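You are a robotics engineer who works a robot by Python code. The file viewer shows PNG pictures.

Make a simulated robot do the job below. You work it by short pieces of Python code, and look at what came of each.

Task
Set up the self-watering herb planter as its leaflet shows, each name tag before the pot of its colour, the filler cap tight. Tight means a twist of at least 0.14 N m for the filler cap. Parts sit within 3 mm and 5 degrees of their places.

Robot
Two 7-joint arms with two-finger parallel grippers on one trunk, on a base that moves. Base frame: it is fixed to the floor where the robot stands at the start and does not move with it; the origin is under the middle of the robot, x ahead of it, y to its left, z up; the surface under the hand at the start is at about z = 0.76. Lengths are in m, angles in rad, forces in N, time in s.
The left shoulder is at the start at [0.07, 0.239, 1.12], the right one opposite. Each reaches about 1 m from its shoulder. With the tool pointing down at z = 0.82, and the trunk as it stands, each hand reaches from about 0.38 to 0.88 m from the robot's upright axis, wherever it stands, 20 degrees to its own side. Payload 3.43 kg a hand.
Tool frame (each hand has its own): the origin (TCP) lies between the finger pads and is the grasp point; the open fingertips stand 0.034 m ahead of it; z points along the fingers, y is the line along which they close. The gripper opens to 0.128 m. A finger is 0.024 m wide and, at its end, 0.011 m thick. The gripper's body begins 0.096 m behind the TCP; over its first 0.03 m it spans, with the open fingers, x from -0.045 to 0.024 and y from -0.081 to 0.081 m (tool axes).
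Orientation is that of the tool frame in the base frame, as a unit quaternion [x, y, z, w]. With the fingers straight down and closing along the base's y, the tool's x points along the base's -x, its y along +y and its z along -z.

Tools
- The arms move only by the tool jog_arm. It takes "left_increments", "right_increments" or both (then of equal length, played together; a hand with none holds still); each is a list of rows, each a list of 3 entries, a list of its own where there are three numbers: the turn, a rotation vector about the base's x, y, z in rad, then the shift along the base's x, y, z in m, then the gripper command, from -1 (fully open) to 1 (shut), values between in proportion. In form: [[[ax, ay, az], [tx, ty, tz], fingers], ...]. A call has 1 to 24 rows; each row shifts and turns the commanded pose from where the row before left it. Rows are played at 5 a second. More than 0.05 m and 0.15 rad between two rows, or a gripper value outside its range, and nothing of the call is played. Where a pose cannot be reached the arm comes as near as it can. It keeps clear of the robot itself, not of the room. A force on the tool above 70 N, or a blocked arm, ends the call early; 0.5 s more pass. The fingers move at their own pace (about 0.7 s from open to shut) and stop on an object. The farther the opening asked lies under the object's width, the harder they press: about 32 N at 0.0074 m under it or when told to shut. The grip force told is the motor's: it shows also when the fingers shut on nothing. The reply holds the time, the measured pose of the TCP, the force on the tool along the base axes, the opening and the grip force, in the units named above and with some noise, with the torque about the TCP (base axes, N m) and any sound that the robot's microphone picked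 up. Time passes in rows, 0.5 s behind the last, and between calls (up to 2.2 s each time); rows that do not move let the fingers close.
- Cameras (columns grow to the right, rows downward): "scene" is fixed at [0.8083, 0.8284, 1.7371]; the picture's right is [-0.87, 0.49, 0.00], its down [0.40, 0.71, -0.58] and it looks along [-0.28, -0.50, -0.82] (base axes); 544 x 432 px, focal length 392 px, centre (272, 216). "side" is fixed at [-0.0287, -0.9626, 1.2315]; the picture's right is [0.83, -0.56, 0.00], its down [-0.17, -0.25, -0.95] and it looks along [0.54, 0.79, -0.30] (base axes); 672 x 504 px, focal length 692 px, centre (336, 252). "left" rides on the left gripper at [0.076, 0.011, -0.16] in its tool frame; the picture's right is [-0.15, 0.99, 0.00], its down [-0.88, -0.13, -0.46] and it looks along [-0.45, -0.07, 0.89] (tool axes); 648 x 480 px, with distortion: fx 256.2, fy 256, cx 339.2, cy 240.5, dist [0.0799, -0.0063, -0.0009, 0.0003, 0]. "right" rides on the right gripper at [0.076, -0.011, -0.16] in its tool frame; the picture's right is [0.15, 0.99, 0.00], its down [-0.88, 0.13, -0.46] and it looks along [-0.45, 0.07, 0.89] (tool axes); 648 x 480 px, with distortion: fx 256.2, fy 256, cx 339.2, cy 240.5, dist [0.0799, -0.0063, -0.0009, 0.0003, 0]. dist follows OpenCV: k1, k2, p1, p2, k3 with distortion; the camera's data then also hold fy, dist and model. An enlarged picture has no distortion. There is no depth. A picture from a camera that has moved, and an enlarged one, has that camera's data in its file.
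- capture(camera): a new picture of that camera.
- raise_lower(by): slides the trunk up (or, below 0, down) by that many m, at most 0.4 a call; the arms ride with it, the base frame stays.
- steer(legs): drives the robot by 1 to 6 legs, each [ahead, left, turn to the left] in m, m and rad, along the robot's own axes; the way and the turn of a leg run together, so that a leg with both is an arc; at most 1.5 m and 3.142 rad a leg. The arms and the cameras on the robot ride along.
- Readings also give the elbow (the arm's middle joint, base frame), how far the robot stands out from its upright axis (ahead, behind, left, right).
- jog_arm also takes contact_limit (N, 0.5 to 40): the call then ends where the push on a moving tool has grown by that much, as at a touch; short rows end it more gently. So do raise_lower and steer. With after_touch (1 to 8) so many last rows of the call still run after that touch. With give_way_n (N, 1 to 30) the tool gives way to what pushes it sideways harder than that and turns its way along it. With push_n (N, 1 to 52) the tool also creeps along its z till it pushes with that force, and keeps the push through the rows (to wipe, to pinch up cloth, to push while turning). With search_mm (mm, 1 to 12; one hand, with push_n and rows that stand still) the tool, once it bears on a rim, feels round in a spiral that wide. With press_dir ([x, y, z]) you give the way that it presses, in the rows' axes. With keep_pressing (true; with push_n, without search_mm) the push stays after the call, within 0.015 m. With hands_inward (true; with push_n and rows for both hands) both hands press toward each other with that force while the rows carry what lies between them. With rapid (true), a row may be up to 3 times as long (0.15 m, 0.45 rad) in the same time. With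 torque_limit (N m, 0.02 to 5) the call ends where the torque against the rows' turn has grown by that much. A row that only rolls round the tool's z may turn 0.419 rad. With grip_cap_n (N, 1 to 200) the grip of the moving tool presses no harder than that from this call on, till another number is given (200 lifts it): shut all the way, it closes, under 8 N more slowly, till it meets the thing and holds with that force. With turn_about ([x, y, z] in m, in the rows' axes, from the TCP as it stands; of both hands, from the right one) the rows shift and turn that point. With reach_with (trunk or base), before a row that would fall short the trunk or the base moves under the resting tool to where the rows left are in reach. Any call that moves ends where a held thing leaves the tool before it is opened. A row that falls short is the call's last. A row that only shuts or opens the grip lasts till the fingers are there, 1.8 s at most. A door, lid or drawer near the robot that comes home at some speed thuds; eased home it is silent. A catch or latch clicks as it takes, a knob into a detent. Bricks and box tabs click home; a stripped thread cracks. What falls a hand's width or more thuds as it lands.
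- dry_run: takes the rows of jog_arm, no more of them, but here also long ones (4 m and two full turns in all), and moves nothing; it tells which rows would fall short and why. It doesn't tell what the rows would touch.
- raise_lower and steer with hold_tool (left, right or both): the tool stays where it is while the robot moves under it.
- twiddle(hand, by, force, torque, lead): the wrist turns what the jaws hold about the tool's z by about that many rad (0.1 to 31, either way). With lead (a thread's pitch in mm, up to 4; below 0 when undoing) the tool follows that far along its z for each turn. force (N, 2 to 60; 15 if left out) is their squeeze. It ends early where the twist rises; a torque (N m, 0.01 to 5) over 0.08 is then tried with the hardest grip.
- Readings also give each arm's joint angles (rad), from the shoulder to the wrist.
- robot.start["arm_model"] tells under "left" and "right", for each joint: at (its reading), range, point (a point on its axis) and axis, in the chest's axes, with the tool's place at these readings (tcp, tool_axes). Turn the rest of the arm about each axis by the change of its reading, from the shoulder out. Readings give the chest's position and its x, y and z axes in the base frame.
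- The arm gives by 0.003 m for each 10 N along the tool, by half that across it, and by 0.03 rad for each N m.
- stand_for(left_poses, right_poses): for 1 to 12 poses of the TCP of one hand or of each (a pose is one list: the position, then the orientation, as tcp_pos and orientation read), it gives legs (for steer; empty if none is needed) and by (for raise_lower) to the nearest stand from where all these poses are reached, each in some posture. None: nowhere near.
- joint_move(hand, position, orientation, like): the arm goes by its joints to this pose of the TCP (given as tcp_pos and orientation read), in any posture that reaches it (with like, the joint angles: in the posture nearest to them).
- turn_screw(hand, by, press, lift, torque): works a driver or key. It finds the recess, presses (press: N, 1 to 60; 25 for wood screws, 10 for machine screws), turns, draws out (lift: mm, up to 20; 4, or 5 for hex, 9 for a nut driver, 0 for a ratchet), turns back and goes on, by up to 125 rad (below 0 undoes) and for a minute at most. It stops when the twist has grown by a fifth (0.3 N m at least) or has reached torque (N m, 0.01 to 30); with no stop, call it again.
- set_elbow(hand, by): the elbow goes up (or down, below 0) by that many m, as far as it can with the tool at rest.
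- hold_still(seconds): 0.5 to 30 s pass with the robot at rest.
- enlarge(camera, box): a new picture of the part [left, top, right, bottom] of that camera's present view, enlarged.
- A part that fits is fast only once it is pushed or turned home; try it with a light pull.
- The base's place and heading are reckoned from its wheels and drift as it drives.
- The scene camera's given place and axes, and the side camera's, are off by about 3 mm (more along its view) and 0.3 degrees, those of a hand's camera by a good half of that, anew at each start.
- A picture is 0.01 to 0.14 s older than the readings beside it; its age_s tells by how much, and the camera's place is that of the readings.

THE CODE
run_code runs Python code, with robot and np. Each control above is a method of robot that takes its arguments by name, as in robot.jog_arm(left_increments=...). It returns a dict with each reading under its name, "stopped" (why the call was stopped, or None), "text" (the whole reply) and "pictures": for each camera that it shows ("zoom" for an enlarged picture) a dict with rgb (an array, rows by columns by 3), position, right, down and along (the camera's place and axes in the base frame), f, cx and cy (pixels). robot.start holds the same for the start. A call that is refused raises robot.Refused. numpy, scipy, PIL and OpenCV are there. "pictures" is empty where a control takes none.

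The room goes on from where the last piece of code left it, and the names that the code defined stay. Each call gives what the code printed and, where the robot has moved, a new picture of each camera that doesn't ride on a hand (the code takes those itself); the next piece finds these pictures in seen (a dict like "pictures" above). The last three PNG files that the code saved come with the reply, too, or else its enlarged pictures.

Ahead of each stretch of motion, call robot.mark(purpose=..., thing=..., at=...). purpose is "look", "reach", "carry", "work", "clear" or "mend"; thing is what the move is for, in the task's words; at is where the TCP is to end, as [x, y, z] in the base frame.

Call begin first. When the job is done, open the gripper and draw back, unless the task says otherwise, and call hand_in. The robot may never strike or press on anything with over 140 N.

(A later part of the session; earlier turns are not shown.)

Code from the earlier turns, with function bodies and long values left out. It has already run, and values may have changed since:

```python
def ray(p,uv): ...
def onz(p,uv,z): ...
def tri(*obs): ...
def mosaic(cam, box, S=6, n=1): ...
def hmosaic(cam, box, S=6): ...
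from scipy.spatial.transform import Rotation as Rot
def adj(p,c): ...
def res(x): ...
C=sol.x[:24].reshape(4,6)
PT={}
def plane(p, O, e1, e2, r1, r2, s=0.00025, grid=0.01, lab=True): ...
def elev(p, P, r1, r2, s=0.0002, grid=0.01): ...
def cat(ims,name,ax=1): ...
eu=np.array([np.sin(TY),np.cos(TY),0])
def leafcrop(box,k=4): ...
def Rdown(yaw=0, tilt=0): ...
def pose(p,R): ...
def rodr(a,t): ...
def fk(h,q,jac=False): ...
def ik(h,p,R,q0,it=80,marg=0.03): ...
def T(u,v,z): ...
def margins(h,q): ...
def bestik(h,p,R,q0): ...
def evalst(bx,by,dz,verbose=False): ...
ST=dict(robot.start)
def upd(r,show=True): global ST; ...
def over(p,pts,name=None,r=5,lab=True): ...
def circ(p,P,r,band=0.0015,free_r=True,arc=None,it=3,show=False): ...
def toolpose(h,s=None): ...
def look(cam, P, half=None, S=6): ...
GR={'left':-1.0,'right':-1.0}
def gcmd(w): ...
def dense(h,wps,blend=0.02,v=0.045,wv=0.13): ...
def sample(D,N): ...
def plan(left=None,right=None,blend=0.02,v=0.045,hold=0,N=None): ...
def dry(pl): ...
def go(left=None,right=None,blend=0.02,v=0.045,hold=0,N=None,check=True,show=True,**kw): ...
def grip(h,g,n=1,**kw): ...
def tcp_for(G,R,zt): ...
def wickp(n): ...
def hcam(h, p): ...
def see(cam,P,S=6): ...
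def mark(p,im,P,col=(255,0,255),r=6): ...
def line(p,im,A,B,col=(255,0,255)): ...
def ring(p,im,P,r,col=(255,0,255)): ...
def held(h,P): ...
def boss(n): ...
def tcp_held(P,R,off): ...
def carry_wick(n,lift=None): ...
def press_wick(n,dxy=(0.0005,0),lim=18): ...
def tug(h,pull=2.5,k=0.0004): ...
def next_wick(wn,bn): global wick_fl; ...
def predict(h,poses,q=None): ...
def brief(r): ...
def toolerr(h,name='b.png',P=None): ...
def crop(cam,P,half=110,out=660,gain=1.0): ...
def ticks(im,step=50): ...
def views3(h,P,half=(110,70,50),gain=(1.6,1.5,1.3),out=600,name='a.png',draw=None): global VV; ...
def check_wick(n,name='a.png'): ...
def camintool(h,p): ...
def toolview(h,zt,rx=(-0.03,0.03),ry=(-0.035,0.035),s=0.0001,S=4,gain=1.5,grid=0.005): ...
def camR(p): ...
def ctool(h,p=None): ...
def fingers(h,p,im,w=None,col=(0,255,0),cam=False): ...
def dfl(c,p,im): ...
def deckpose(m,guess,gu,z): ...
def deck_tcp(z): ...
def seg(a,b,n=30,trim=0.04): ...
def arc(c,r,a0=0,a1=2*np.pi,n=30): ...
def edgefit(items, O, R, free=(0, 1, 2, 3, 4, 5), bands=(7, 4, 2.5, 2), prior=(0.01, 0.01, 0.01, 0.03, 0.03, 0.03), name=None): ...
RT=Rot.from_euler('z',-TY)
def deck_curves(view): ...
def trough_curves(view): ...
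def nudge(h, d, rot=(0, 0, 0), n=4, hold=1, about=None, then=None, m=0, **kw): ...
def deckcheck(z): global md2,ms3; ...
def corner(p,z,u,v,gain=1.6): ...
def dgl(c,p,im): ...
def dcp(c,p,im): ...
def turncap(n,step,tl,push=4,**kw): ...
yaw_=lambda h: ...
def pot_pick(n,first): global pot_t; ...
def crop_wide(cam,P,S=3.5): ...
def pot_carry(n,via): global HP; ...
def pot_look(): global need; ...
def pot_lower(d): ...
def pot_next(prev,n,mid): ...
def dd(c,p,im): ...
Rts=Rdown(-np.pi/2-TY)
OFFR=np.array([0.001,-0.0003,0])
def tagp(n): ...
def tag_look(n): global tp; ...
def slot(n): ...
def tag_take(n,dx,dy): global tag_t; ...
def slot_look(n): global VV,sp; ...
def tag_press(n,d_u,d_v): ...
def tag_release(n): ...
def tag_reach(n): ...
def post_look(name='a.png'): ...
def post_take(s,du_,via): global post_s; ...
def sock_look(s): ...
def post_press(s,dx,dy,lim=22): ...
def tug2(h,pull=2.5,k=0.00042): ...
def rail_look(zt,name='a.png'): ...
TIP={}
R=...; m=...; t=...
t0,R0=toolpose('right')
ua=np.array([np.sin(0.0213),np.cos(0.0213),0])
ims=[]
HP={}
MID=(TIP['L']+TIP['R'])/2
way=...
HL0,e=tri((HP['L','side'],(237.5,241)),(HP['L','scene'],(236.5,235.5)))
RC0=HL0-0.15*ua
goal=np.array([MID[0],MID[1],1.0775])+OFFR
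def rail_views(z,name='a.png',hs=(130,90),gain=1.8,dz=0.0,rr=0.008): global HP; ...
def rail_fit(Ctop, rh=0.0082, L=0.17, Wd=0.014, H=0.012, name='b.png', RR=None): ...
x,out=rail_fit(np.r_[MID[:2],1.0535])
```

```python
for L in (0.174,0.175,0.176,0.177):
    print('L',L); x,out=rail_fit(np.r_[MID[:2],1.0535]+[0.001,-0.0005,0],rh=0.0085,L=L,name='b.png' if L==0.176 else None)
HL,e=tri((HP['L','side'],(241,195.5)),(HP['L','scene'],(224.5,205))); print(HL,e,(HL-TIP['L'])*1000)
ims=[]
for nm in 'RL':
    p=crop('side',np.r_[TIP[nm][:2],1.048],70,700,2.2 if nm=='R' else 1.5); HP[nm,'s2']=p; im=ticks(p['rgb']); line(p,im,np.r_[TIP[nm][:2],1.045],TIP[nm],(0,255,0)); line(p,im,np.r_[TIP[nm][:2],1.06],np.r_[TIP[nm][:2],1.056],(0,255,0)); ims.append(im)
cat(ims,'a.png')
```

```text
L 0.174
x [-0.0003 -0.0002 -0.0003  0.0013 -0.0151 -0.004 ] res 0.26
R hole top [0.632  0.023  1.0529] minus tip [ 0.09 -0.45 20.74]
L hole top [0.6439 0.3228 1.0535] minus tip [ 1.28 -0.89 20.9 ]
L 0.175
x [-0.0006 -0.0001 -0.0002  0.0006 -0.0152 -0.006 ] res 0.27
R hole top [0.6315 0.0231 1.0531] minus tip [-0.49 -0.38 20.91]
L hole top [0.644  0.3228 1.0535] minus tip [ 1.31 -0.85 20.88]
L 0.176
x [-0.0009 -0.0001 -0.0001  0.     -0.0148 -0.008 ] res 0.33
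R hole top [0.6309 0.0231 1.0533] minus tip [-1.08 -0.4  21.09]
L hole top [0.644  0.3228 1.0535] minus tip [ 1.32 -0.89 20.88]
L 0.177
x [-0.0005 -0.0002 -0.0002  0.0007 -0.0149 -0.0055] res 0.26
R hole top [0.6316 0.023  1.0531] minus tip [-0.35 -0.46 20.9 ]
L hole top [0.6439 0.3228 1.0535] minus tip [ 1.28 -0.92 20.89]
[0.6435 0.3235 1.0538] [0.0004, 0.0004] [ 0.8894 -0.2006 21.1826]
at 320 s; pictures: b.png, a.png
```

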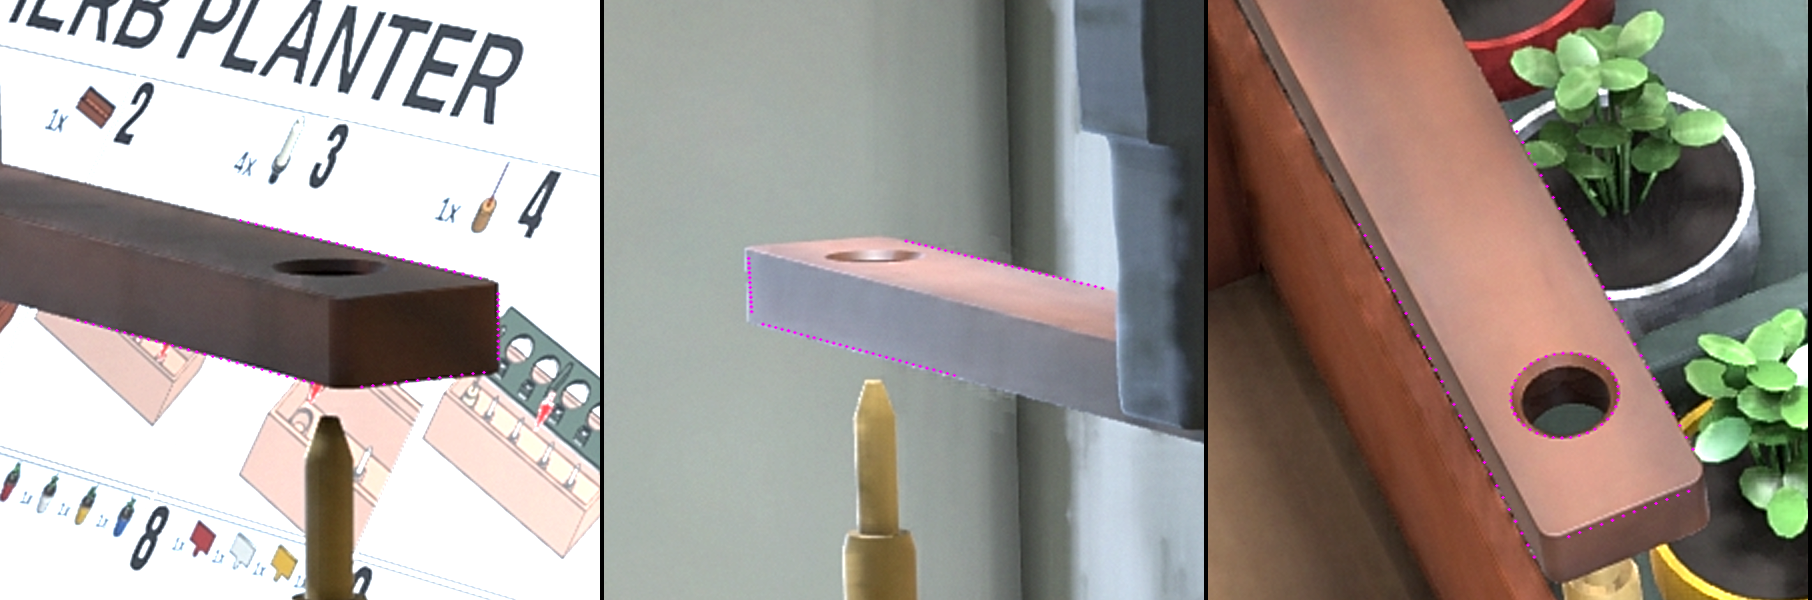

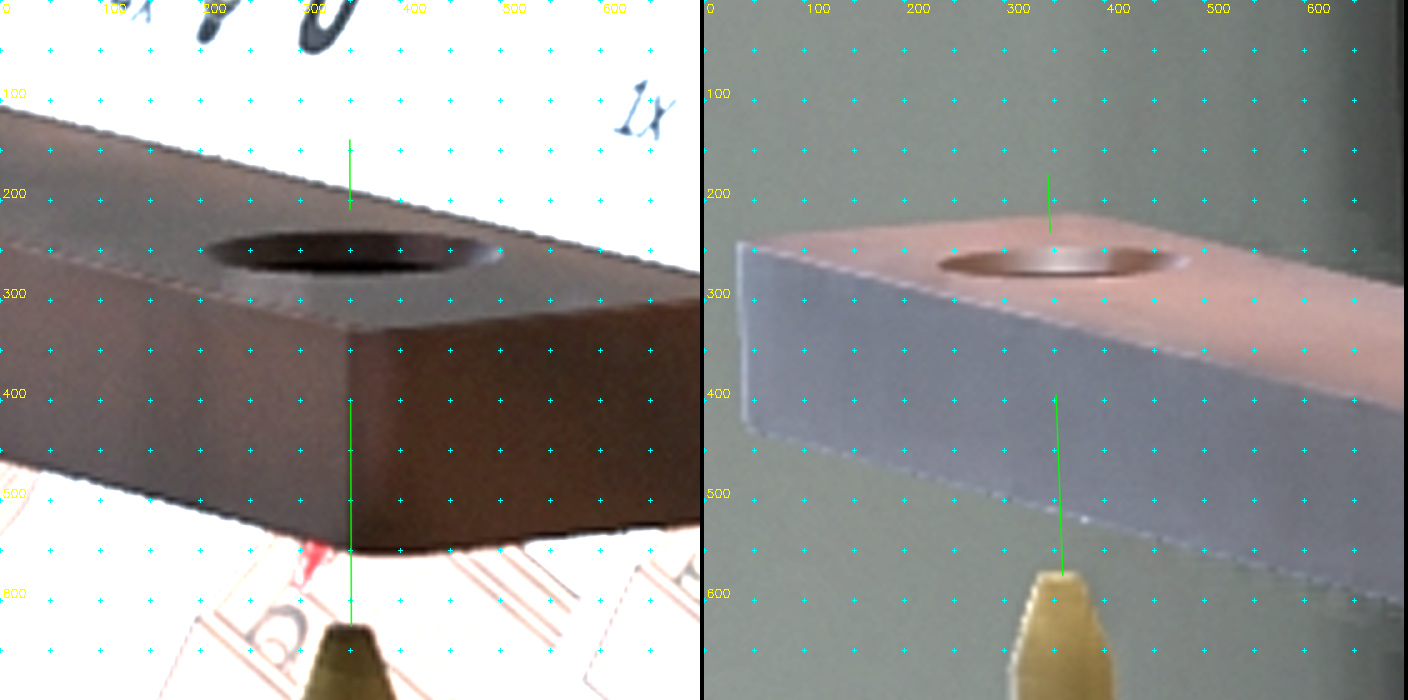

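```python
g=1.0
rows=[[[0,0,0.0015],[-0.0003,0.00025,-0.003],g],[[0,0,0.0015],[-0.0003,0.00025,-0.005],g]]+[[[0,0,0],[0,0,-0.0065],g]]*14+[[[0,0,0],[0,0,-0.003],g],[[0,0,0],[0,0,-0.002],g]]+[[[0,0,0],[0,0,-0.0012],g]]*6
print(sum(r_[1][2] for r_ in rows),len(rows))
r=upd(robot.jog_arm(right_increments=rows,contact_limit=3.0)); print(r['stopped']); print(r['text'][-600:])
rail_views(ST['right_tcp_pos'][2]-0.025,dz=-0.008)
```

```text
-0.1112 24
t 325.4 ["stopped in row 22 (right hand): the force on the tool changed by as much as was asked; the commanded pose now lies on the row's line, as far along as the tool got"] STOPPED
  R p=[0.6378, 0.1728, 0.9735] ytr=-1.602,0.003,0.003 F=[-1.8, -0.6, -0.2] M=[0.08, 0.05, -0.02] w=0.027 g=31.7 el=[0.5869, -0.1621, 1.227] q=[1.48, 0.16, -1.61, 1.68, -1.67, 1.53, -0.01]
stopped in row 22 (right hand): the force on the tool changed by as much as was asked; the commanded pose now lies on the row's line, as far along as the tool got
ce: 31.7
right_joint angles: [1.478, 0.159, -1.607, 1.684, -1.674, 1.531, -0.01]
right_elbow: [0.5869, -0.1621, 1.227]
right joints allow a turn about the tool's z of: [3.142, -2.967]
trunk travel left (down, up): [-0.75, 0.19]
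robot x, y, heading: [0.0873, 0.1083, -0.003]
stands out: [0.613, 0.299, 0.74, 0.329]
chest position: [0.0949, 0.1137, 1.2683]
chest axes: [[1.0, 0.0001, -0.0034], [-0.0001, 1.0, -0.002], [0.0034, 0.002, 1.0]]
stopped in row 22 (right hand): the force on the tool changed by as much as was asked; the commanded pose now lies on the row's line, as far along as the tool got
at 325 s; pictures: scene, side, a.png
```

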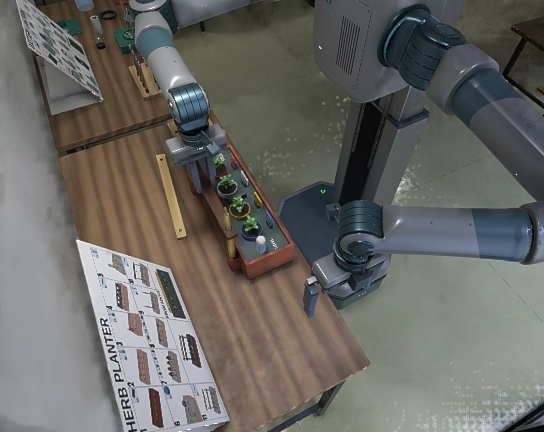

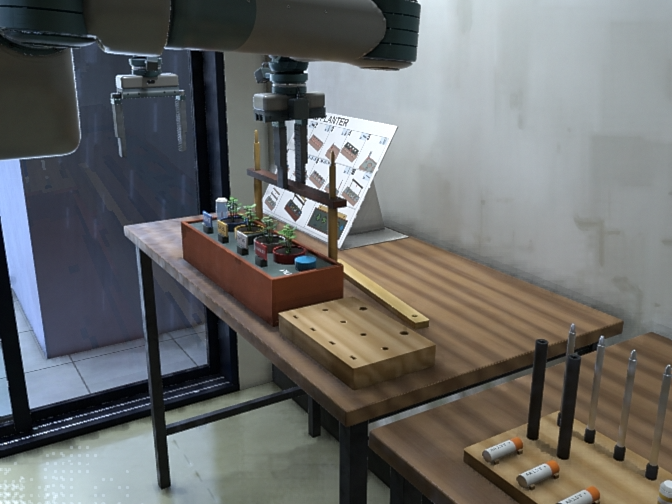

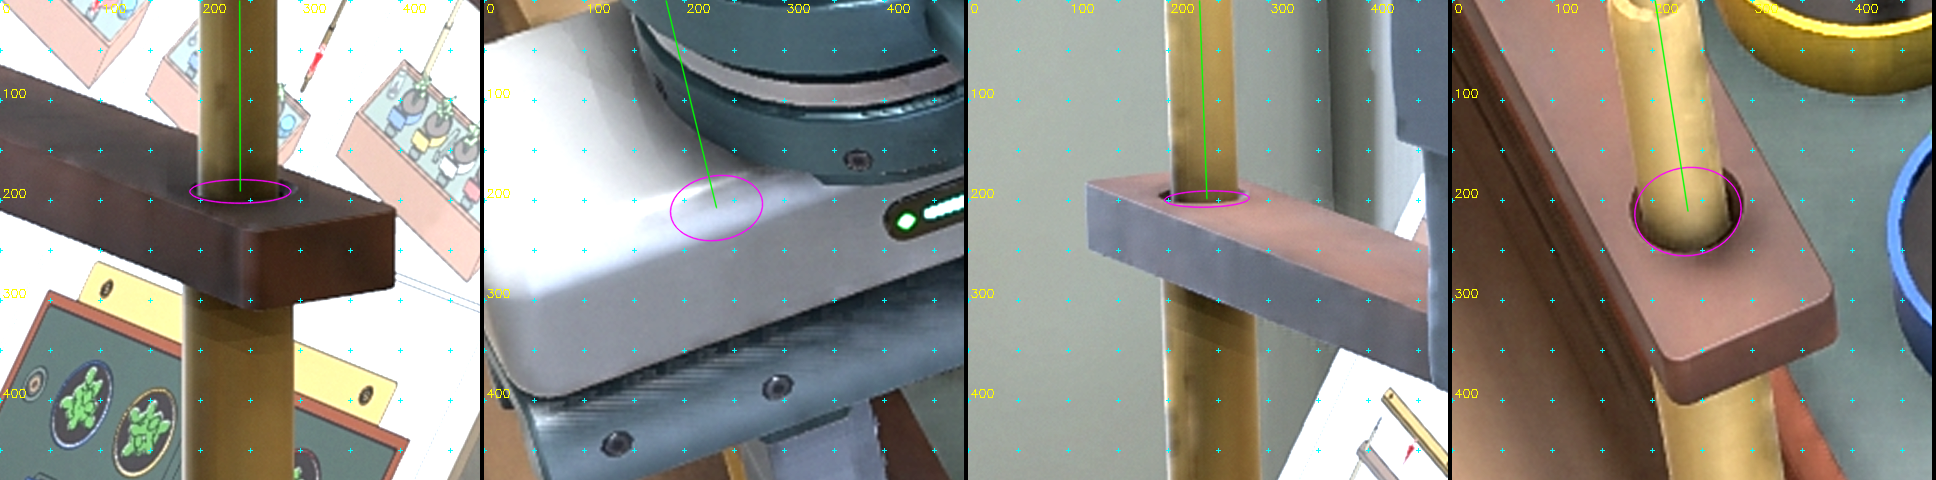

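```python
robot.mark(purpose='work',thing='dark rail',at=[0.6378,0.1728,0.972])
ST.pop('heard',None)
r=nudge('right',[0,0,-0.004],n=3,hold=2); print(r.get('heard'),r['stopped'],r.get('right_mean force'))
ims=[]
for nm in 'RL':
    P=np.r_[TIP[nm][:2],0.94]
    p=crop('side',P,160,700,1.8); ims.append(np.clip(elev(p,P,(-0.035,0.035),(0.15,0.21),s=0.0001,grid=0.005),0,255).astype(np.uint8))
cat(ims,'a.png')
```

```text
t 326.4  
  R p=[0.6377, 0.173, 0.9734] ytr=-1.602,0.003,0.006 F=[-0.3, -3.4, 9.0] M=[0.03, 0.04, -0.02] w=0.027 g=31.9 el=[0.5869, -0.1621, 1.227] q=[1.48, 0.16, -1.61, 1.68, -1.68, 1.53, -0.01]
None None [-0.42, -2.3, 8.37]
at 326 s; pictures: scene, side, a.png
```

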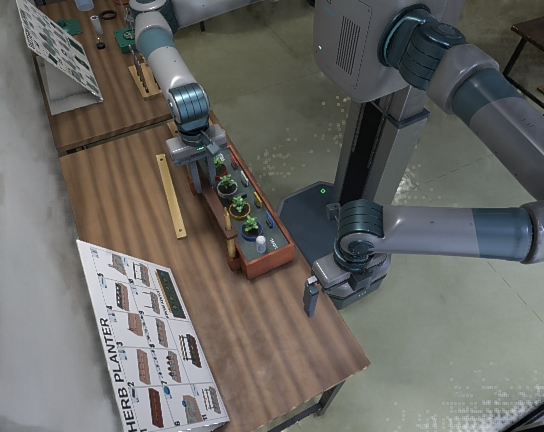

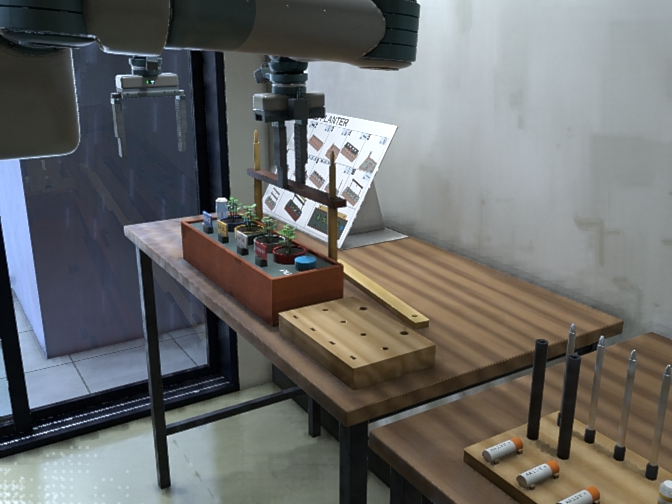

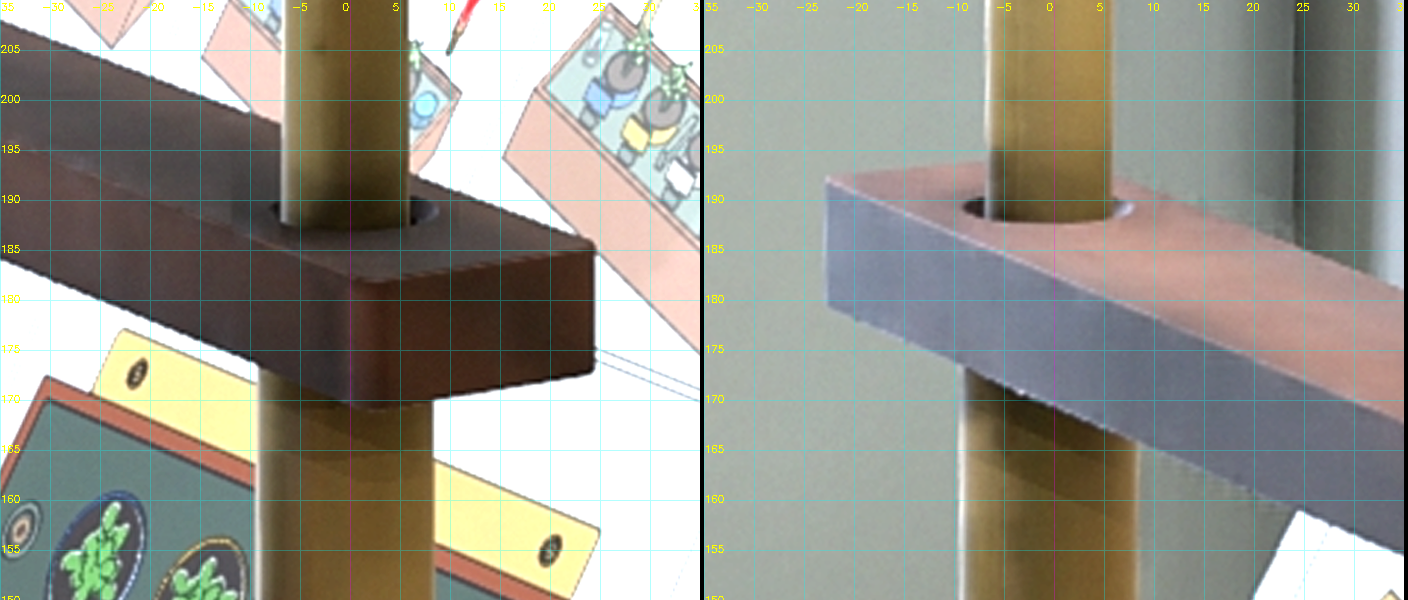

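```python
def zon(p,uv,P):
    o,d=ray(p,uv); s=((np.array(P[:2])-o[:2])@d[:2])/(d[:2]@d[:2]); return (o+s*d)[2]
print('lower shoulder',zon(m,(465,603),TIP['R']),zon(m,(20,426),TIP['L']),'upper',zon(m,(465,364),TIP['R']))
t,R=toolpose('right')
def box(p,im,t,R,xs,ys,zs,col):
    V=np.array([[x,y,z] for x in xs for y in ys for z in zs])
    for i in range(8):
        for j in range(i+1,8):
            if np.sum(V[i]!=V[j])==1: line(p,im,t+R.apply(V[i]),t+R.apply(V[j]),col)
ims=[]
for c,bx,k in (('side',[225,20,365,200],1),('scene',[150,70,250,215],0)):
    p=adj(mosaic(c,bx),C[k]); im=np.clip(p['rgb']*1.5,0,255).astype(np.uint8)
    box(p,im,t,R,(-0.045,0.024),(-0.081,0.081),(-0.096,-0.126),(0,255,0)); box(p,im,t,R,(-0.04,0.035),(-0.075,0.075),(-0.126,-0.155),(255,0,255))
    ims.append(im)
cat(ims,'a.png')
ims=[]; YP={}
for nm in 'RL':
    P=np.r_[PT['y'+nm][:2],0.773]
    for c,hf in (('side',110),('scene',70)):
        p=crop(c,P,hf,480,1.2); YP[nm,c]=p
        im=ticks(p['rgb']); ring(p,im,P,0.0055); ims.append(im)
cat(ims,'b.png')
```

```text
Traceback (most recent call last):
  File "code99", line 3, in <module>
    print('lower shoulder',zon(m,(465,603),TIP['R']),zon(m,(20,426),TIP['L']),'upper',zon(m,(465,364),TIP['R']))
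                           ~~~^^^^^^^^^^^^^^^^^^^^^^
  File "code99", line 2, in zon
    o,d=ray(p,uv); s=((np.array(P[:2])-o[:2])@d[:2])/(d[:2]@d[:2]); return (o+s*d)[2]
        ~~~^^^^^^
  File "code2", line 13, in ray
    u=(uv[0]-p['cx'])/p['f']; v=(uv[1]-p['cy'])/p.get('fy',p['f'])
             ~^^^^^^
TypeError: 'NoneType' object is not subscriptable
at 326 s; pictures: none, as the robot has not moved
```

```python
base=robot.start['pictures']['side']; mm=dict(base); mm['f']=base['f']*6; mm['cx']=(base['cx']-255)*6; mm['cy']=(base['cy']-105)*6; mm=adj(mm,C[1])
print('lower shoulder',zon(mm,(465,603),TIP['R']),zon(mm,(20,426),TIP['L']),'upper',zon(mm,(465,364),TIP['R']))
t,R=toolpose('right')
def box(p,im,t,R,xs,ys,zs,col):
    V=np.array([[x,y,z] for x in xs for y in ys for z in zs])
    for i in range(8):
        for j in range(i+1,8):
            if np.sum(V[i]!=V[j])==1: line(p,im,t+R.apply(V[i]),t+R.apply(V[j]),col)
ims=[]
for c,bx,k in (('side',[225,20,365,200],1),('scene',[150,70,250,215],0)):
    p=adj(mosaic(c,bx),C[k]); im=np.clip(p['rgb']*1.5,0,255).astype(np.uint8)
    box(p,im,t,R,(-0.045,0.024),(-0.081,0.081),(-0.096,-0.126),(0,255,0)); box(p,im,t,R,(-0.04,0.035),(-0.075,0.075),(-0.126,-0.155),(255,0,255))
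    ims.append(im)
cat(ims,'a.png')
ims=[]; YP={}
for nm in 'RL':
    P=np.r_[PT['y'+nm][:2],0.773]
    for c,hf in (('side',110),('scene',70)):
        p=crop(c,P,hf,480,1.2); YP[nm,c]=p
        im=ticks(p['rgb']); ring(p,im,P,0.0055); ims.append(im)
cat(ims,'b.png')
```

```text
lower shoulder 0.9353460359852408 0.9361154604408352 upper 1.0062470893879223
at 326 s; pictures: a.png, b.png
```

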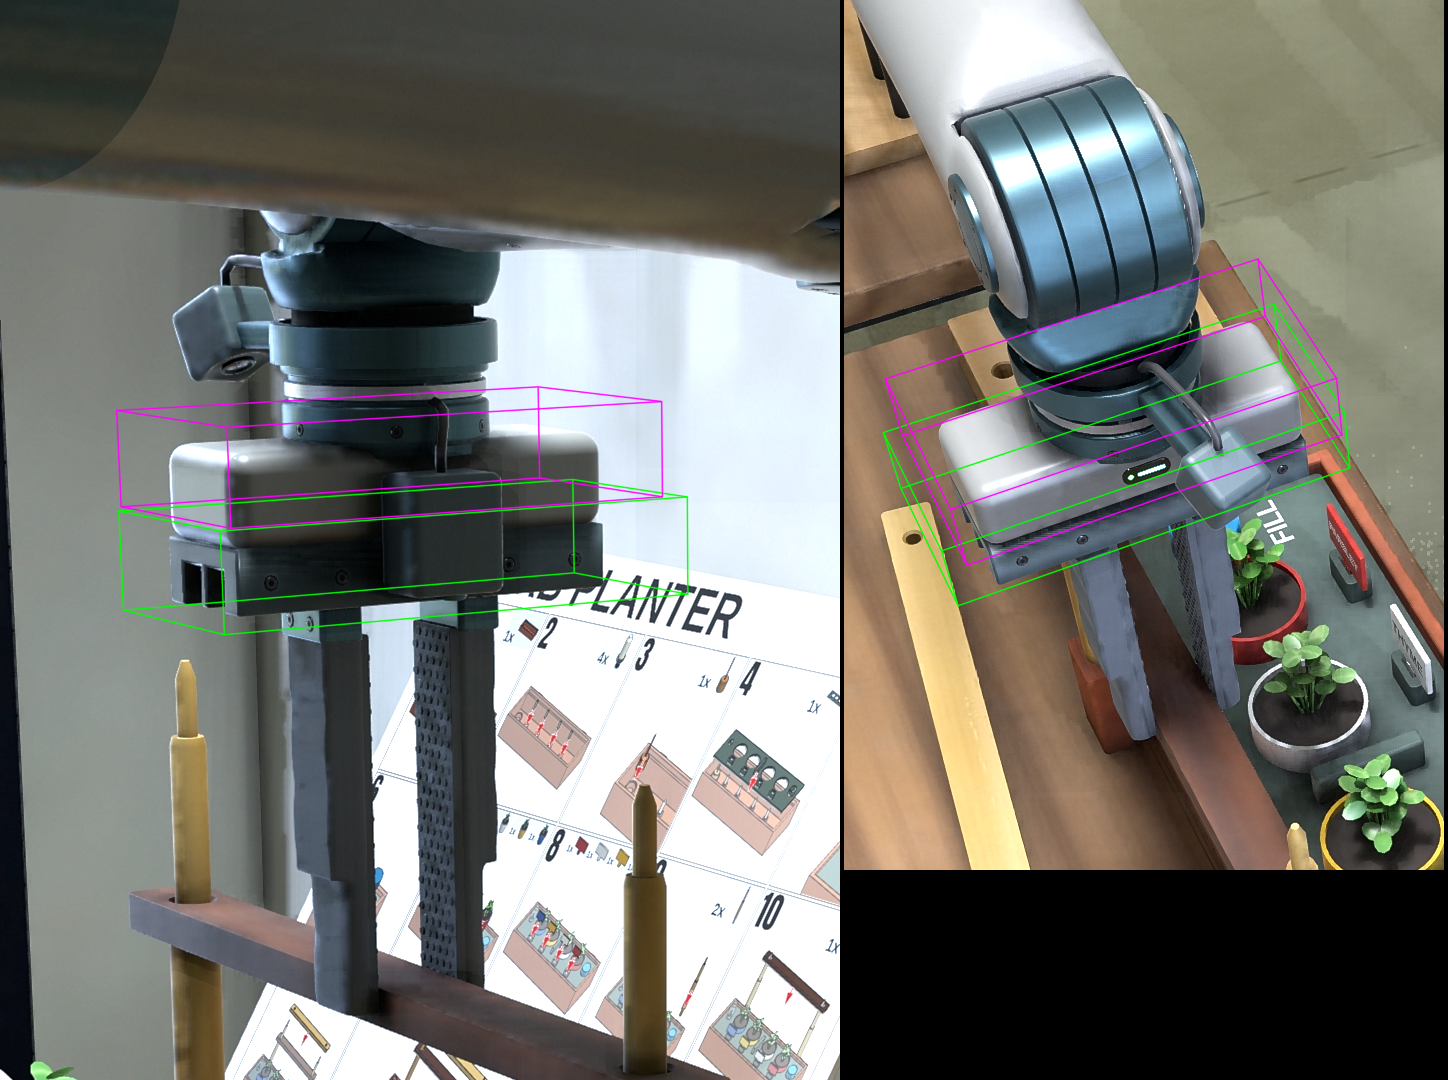

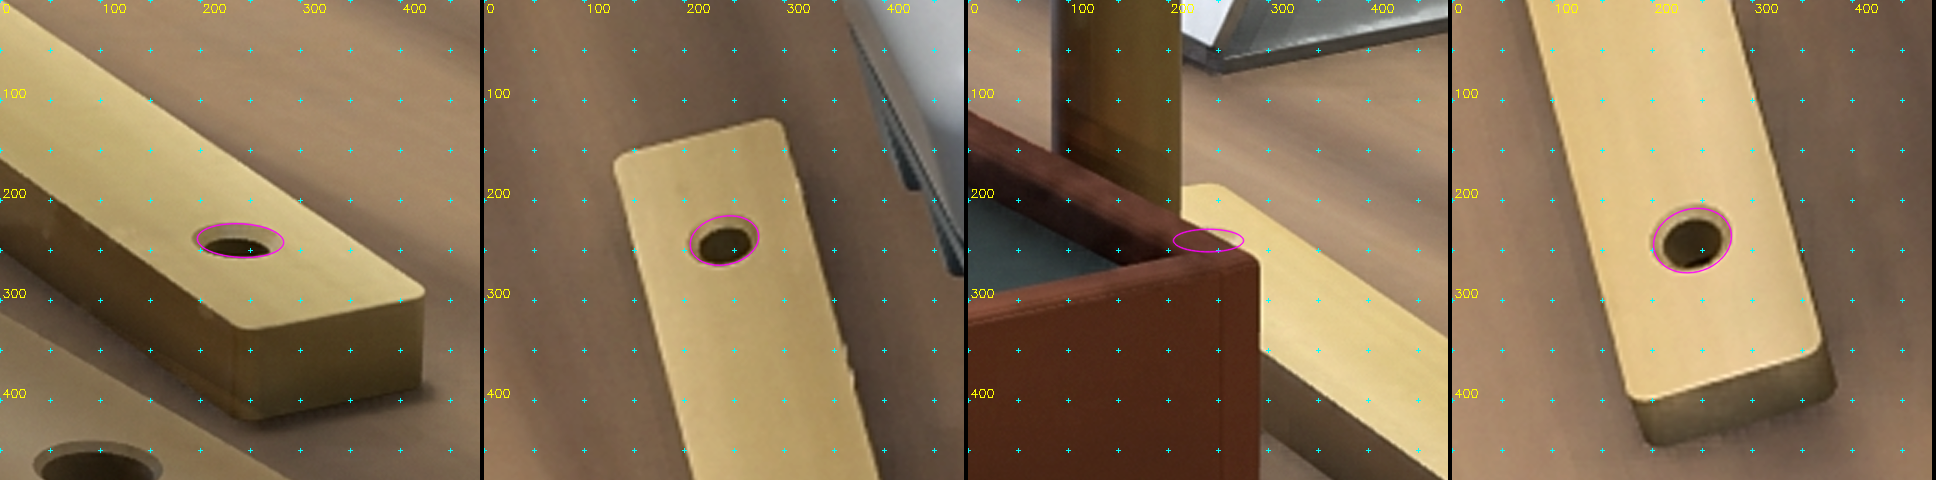

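```python
a=circ(YP['R','scene'],np.r_[PT['yR'][:2],0.773],0.0056,band=0.0008); b=circ(YP['L','scene'],np.r_[PT['yL'][:2],0.773],0.0056,band=0.0008); print(a,b)
YC=(a[0]+b[0])/2; d=b[0]-a[0]; YA=np.arctan2(d[0],d[1]); print(YC,YA,np.linalg.norm(d))
uy=np.array([np.sin(YA),np.cos(YA),0]); OFFY=0.055
Ry=Rdown(-np.pi/2-YA)
GY=np.r_[(YC-OFFY*uy)[:2],0.7975]+np.array([0.0006,0,0])
t,R=toolpose('right'); go_=gcmd(0.05)
way=[(t+[0,0,0.035],R,go_,0.015),([0.72,0.12,1.02],Rts,go_,0.04),([0.735,-0.04,0.97],Ry,go_,0.04),(GY+[0.012,-0.008,0.10],Ry,go_,0.035),(GY+[0,0,0.05],Ry,go_,0.02),(GY+[0,0,0.026],Ry,go_,0.012)]
predict('right',[(w[0],w[1]) for w in way]+[(GY,Ry)])
robot.mark(purpose='clear',thing='dark rail',at=(t+[0,0,0.035]).tolist())
GR['right']=go_
r=upd(robot.jog_arm(right_increments=[[[0,0,0],[0,0,0.0015],gcmd(0.036)],[[0,0,0],[0,0,0.0015],go_]]))
robot.mark(purpose='reach',thing='yellow rail',at=GY.tolist())
r=go(right=way,blend=0.035,hold=1)
t,R=toolpose('right')
ims=[]
for c,bx,k in (('side',[300,120,450,340],1),('scene',[125,70,245,245],0)):
    p=adj(mosaic(c,bx,S=4),C[k]); im=np.clip(p['rgb']*1.3,0,255).astype(np.uint8); ims.append(im)
cat(ims,'a.png')
m=rail_look(0.773,name='b.png')
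```

```text
(array([ 0.6829, -0.1481,  0.773 ]), np.float64(0.005569540329318304), 0.75) (array([0.7325, 0.1482, 0.773 ]), np.float64(0.005711808342494221), 0.7583333333333333)
[0.7077 0.0001 0.773 ] 0.16593563573321757 0.30048454905404703
[0.638 0.173 1.008] q [ 1.52  0.16 -1.57  1.68 -1.63  1.57 -0.02] err 0.0 elbow [ 0.5878 -0.161   1.2482]
[0.72 0.12 1.02] q [ 1.54  0.23 -1.56  1.48 -1.6   1.57 -0.28] err 0.0002 elbow [ 0.5847 -0.1902  1.2565]
[ 0.735 -0.04   0.97 ] q [ 1.47  0.54 -1.59  1.6  -1.66  1.5  -0.34] err 0.0 elbow [ 0.5429 -0.3173  1.2313]
[ 0.711 -0.062  0.898] q [ 1.37  0.59 -1.64  1.65 -1.75  1.41 -0.33] err 0.0001 elbow [ 0.5257 -0.3386  1.1937]
[ 0.699 -0.054  0.848] q [ 1.3   0.57 -1.67  1.64 -1.82  1.35 -0.3 ] err 0.0 elbow [ 0.5233 -0.331   1.1662]
[ 0.699 -0.054  0.824] q [ 1.27  0.56 -1.68  1.6  -1.84  1.31 -0.31] err 0.0 elbow [ 0.5219 -0.3265  1.1534]
[ 0.699 -0.054  0.798] q [ 1.23  0.55 -1.69  1.56 -1.87  1.28 -0.33] err 0.0 elbow [ 0.5203 -0.321   1.1395]
t 327.3  
  R p=[0.6384, 0.1728, 0.9731] ytr=-1.602,0.003,0.006 F=[1.0, -1.2, -0.1] M=[0.0, -0.01, 0.01] w=0.0501 g=0.1 el=[0.5869, -0.1621, 1.227] q=[1.48, 0.16, -1.61, 1.69, -1.68, 1.53, -0.01]
t 331.3  
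  R p=[0.6983, -0.0531, 0.823] ytr=-1.736,0.000,-0.003 F=[0.1, 1.3, -0.8] M=[0.01, -0.03, 0.03] w=0.0501 g=0.1 el=[0.5227, -0.3288, 1.1546] q=[1.27, 0.56, -1.68, 1.62, -1.85, 1.32, -0.3]
ctool [ 0.6995 -0.0548  0.8225] reading [0.6983, -0.0531, 0.823]
at 331 s; pictures: scene, side, a.png, b.png
```

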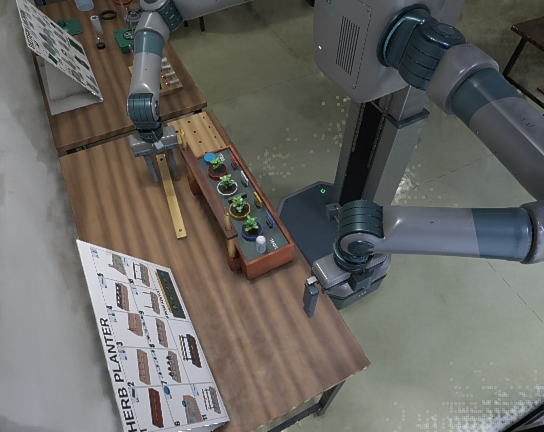

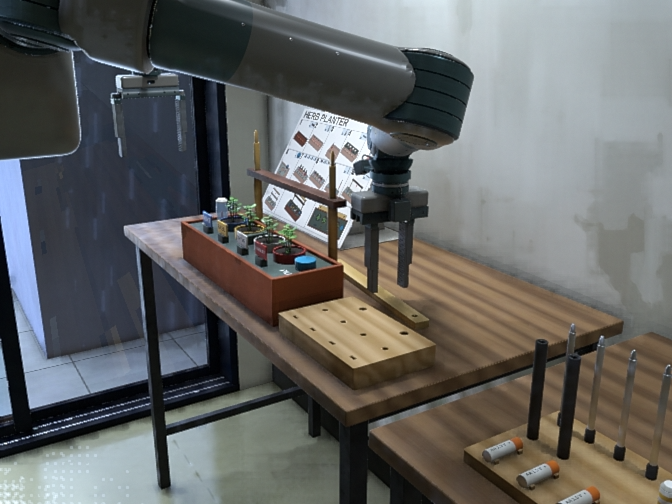

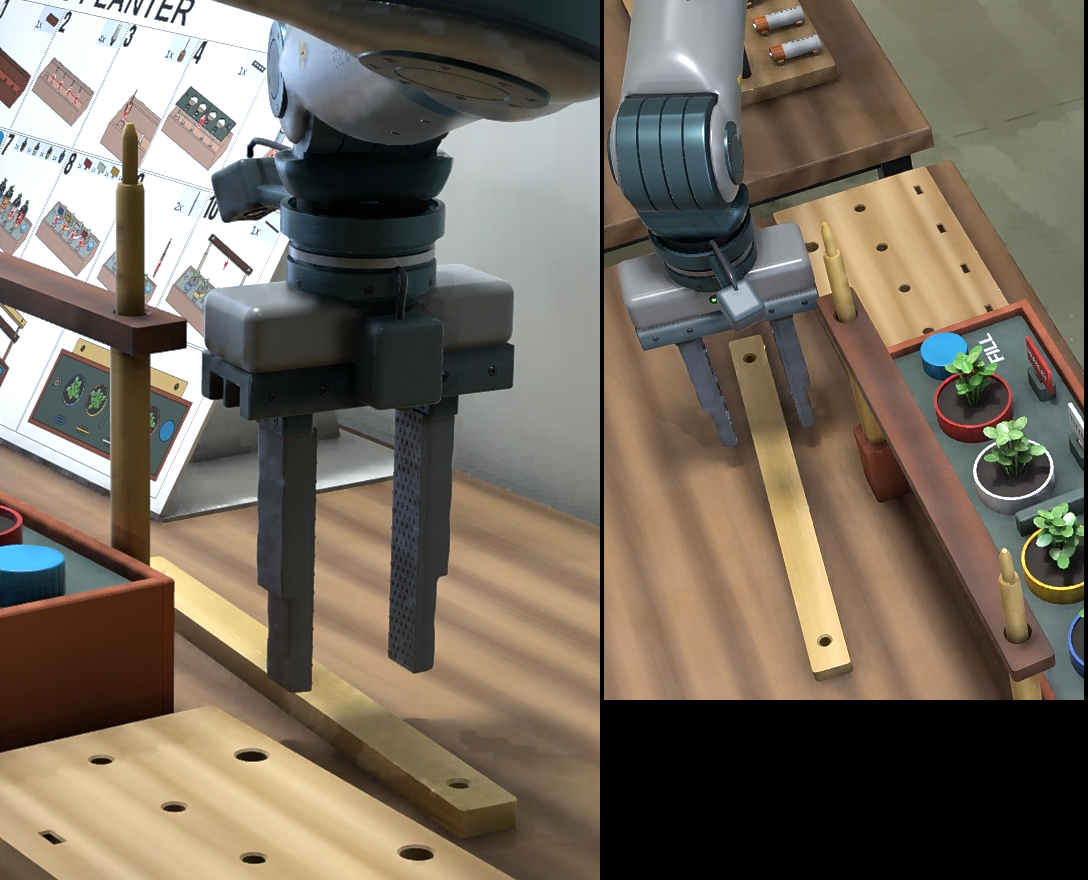

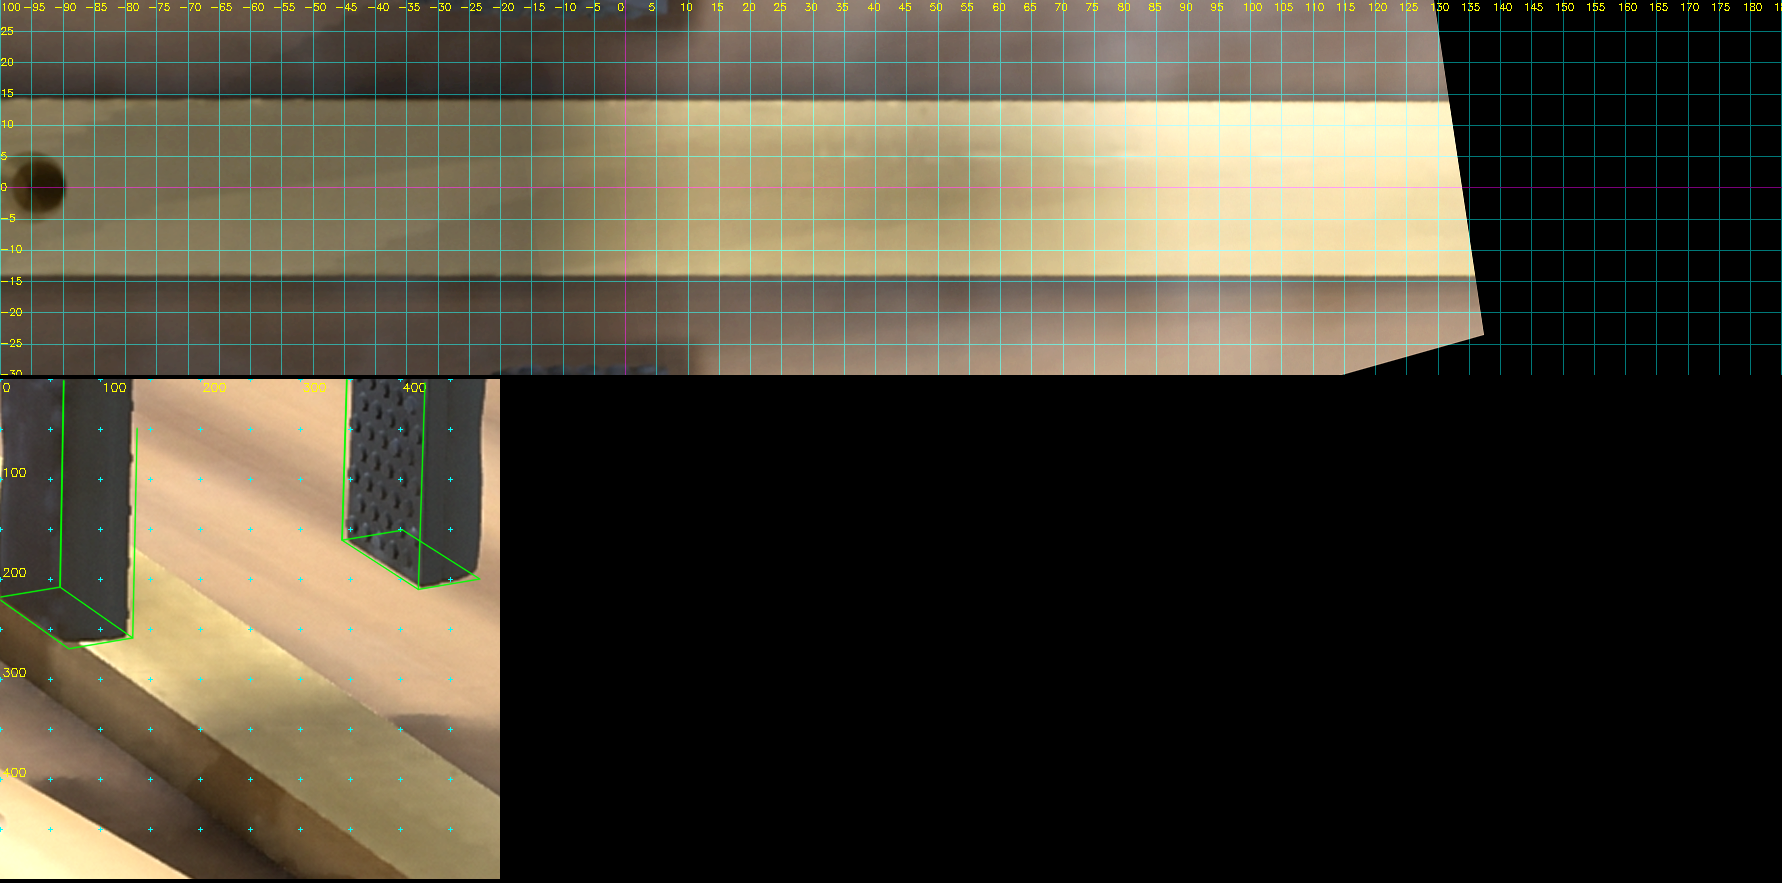

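```python
r=nudge('right',[0,0,-0.0262],n=6,hold=0,contact_limit=5)
if not r['stopped']:
    r=grip('right',1.0)
    t0,R0=toolpose('right')
    ims=[]
    for nm,c,hf in (('R','side',110),('R','scene',70),('L','scene',70)):
        P=YC+(-1 if nm=='R' else 1)*0.15*uy
        p=crop(c,P,hf,480,1.2); YP[nm,c]=p
        im=ticks(p['rgb']); ring(p,im,P,0.0056); ims.append(im)
    p=crop('side',t0+[0,0,-0.028],110,480,1.6); ims.append(fingers('right',p,ticks(p['rgb'])))
    cat(ims,'a.png')
    print(circ(YP['L','scene'],YC+0.15*uy,0.0056,band=0.0008),circ(YP['R','scene'],YC-0.15*uy,0.0056,band=0.0008))
    goal=np.r_[(MID-OFFY*eu)[:2],1.0745]+np.array([0.0005,0,0])
    predict('right',[(t0+[0,0,0.02],R0),(t0+[0.016,-0.004,0.16],R0),([0.712,-0.02,1.07],R0),([0.675,0.085,1.103],Rts),(goal,Rts),(goal-[0,0,0.032],Rts)])
```

```text
t 333.0  
  R p=[0.699, -0.0538, 0.7975] ytr=-1.736,0.000,-0.003 F=[-0.1, -0.2, -0.4] M=[0.02, 0.01, 0.01] w=0.0501 g=0.1 el=[0.5193, -0.3263, 1.1374] q=[1.23, 0.55, -1.69, 1.58, -1.87, 1.29, -0.32]
t 334.1  
  R p=[0.6985, -0.0543, 0.7972] ytr=-1.736,0.002,-0.004 F=[-0.4, 0.9, 0.8] M=[0.07, -0.01, -0.03] w=0.027 g=32.1 el=[0.5193, -0.3263, 1.1374] q=[1.23, 0.55, -1.69, 1.58, -1.87, 1.29, -0.32]
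(array([0.7322, 0.1475, 0.773 ]), np.float64(0.005338415513225443), 0.6166666666666667) (array([ 0.6832, -0.1483,  0.773 ]), np.float64(0.005208221286118531), 0.6166666666666667)
[ 0.698 -0.054  0.817] q [ 1.26  0.56 -1.68  1.6  -1.85  1.31 -0.31] err 0.0 elbow [ 0.5228 -0.3261  1.1489]
[ 0.714 -0.058  0.957] q [ 1.45  0.6  -1.59  1.68 -1.68  1.49 -0.31] err 0.0002 elbow [ 0.5318 -0.3405  1.2238]
[ 0.712 -0.02   1.07 ] q [ 1.6   0.53 -1.52  1.68 -1.53  1.64 -0.25] err 0.0002 elbow [ 0.5481 -0.3143  1.2838]
[0.675 0.085 1.103] q [ 1.65  0.33 -1.49  1.69 -1.48  1.66 -0.17] err 0.0001 elbow [ 0.5756 -0.2366  1.3051]
[0.636 0.119 1.074] q [ 1.61  0.28 -1.52  1.78 -1.51  1.63 -0.03] err 0.0001 elbow [ 0.5817 -0.2146  1.2901]
[0.636 0.119 1.042] q [ 1.57  0.28 -1.55  1.79 -1.56  1.59 -0.03] err 0.0 elbow [ 0.5821 -0.2152  1.2708]
at 334 s; pictures: scene, side, a.png
```

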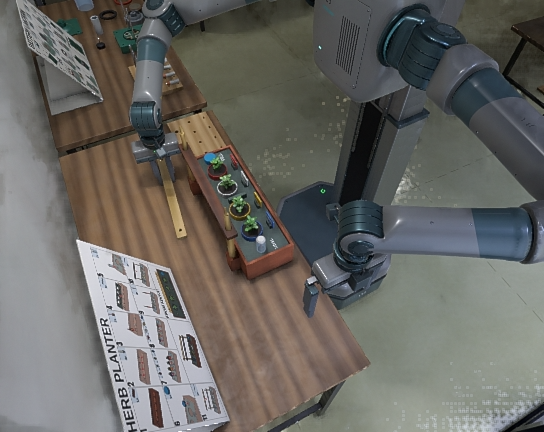

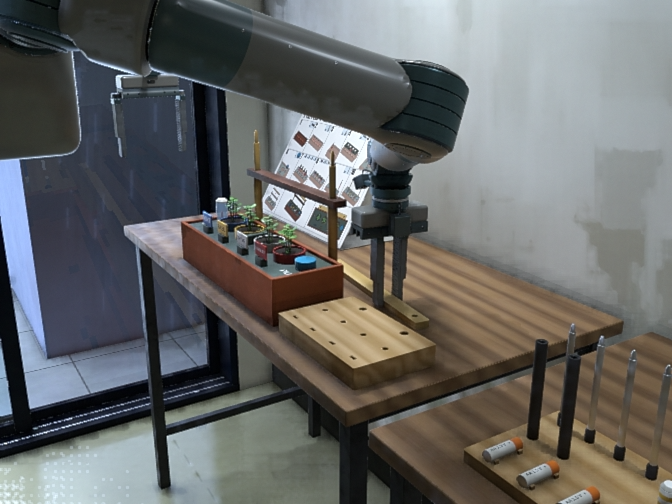

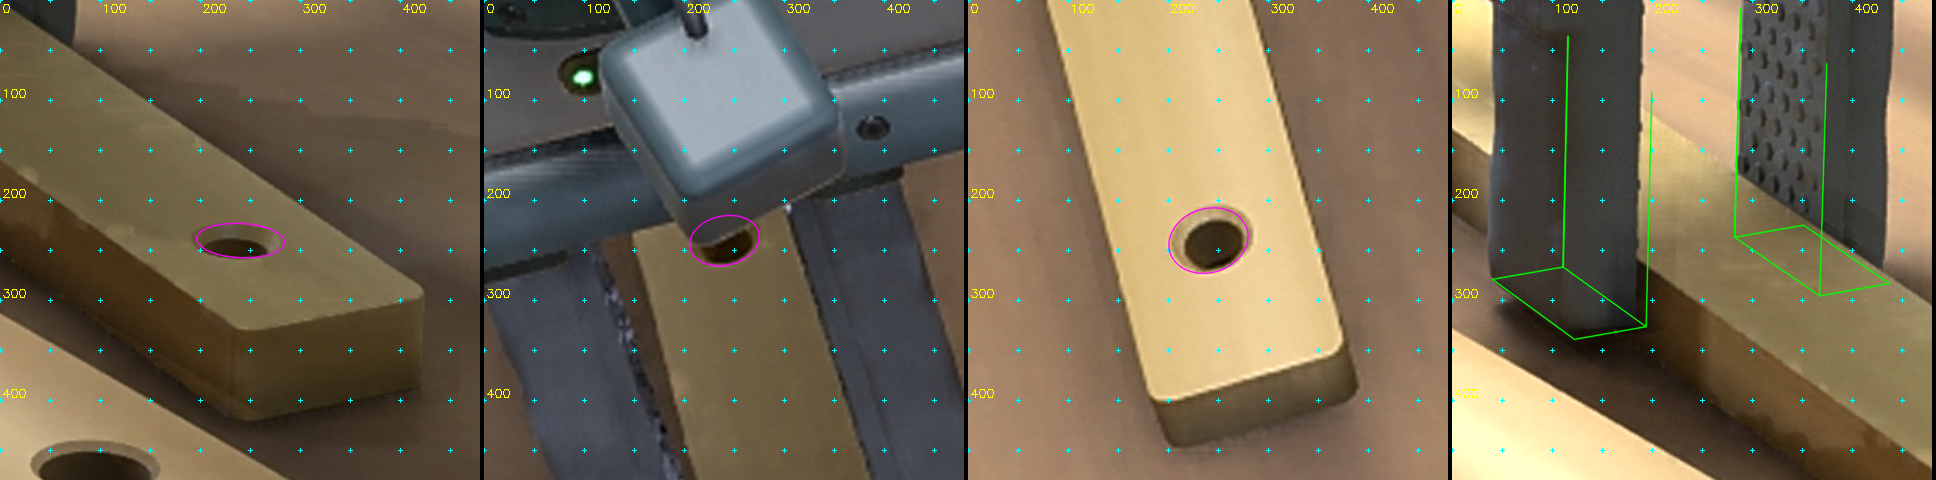

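```python
robot.mark(purpose='carry',thing='yellow rail',at=[float(goal[0]),float(goal[1]),1.042])
Rm=Rdown(-np.pi/2-0.10)
r=go(right=[(t0+[0,0,0.02],R0,1.0,0.012),(t0+[0.016,-0.004,0.16],R0,1.0,0.035),([0.708,0.0,1.075],Rm,1.0,0.035)],blend=0.04,hold=0)
t,R=toolpose('right'); Rrel=R*R0.inv()
ims=[]
for nm,s in (('R',-1),('L',1)):
    P=t+Rrel.apply(YC+s*0.15*uy-t0)
    for c,hf in (('side',130),('scene',90)):
        p=crop(c,P,hf,480,1.3); im=ticks(p['rgb']); ring(p,im,P,0.0056); ims.append(im)
cat(ims,'a.png')
```

```text
t 336.9  
  R p=[0.7086, 0.0018, 1.0742] ytr=-1.673,0.001,0.001 F=[-0.3, 0.7, -0.3] M=[-0.08, 0.01, 0.01] w=0.027 g=32.1 el=[0.5492, -0.3008, 1.2872] q=[1.61, 0.49, -1.51, 1.7, -1.53, 1.64, -0.27]
at 337 s; pictures: scene, side, a.png
```

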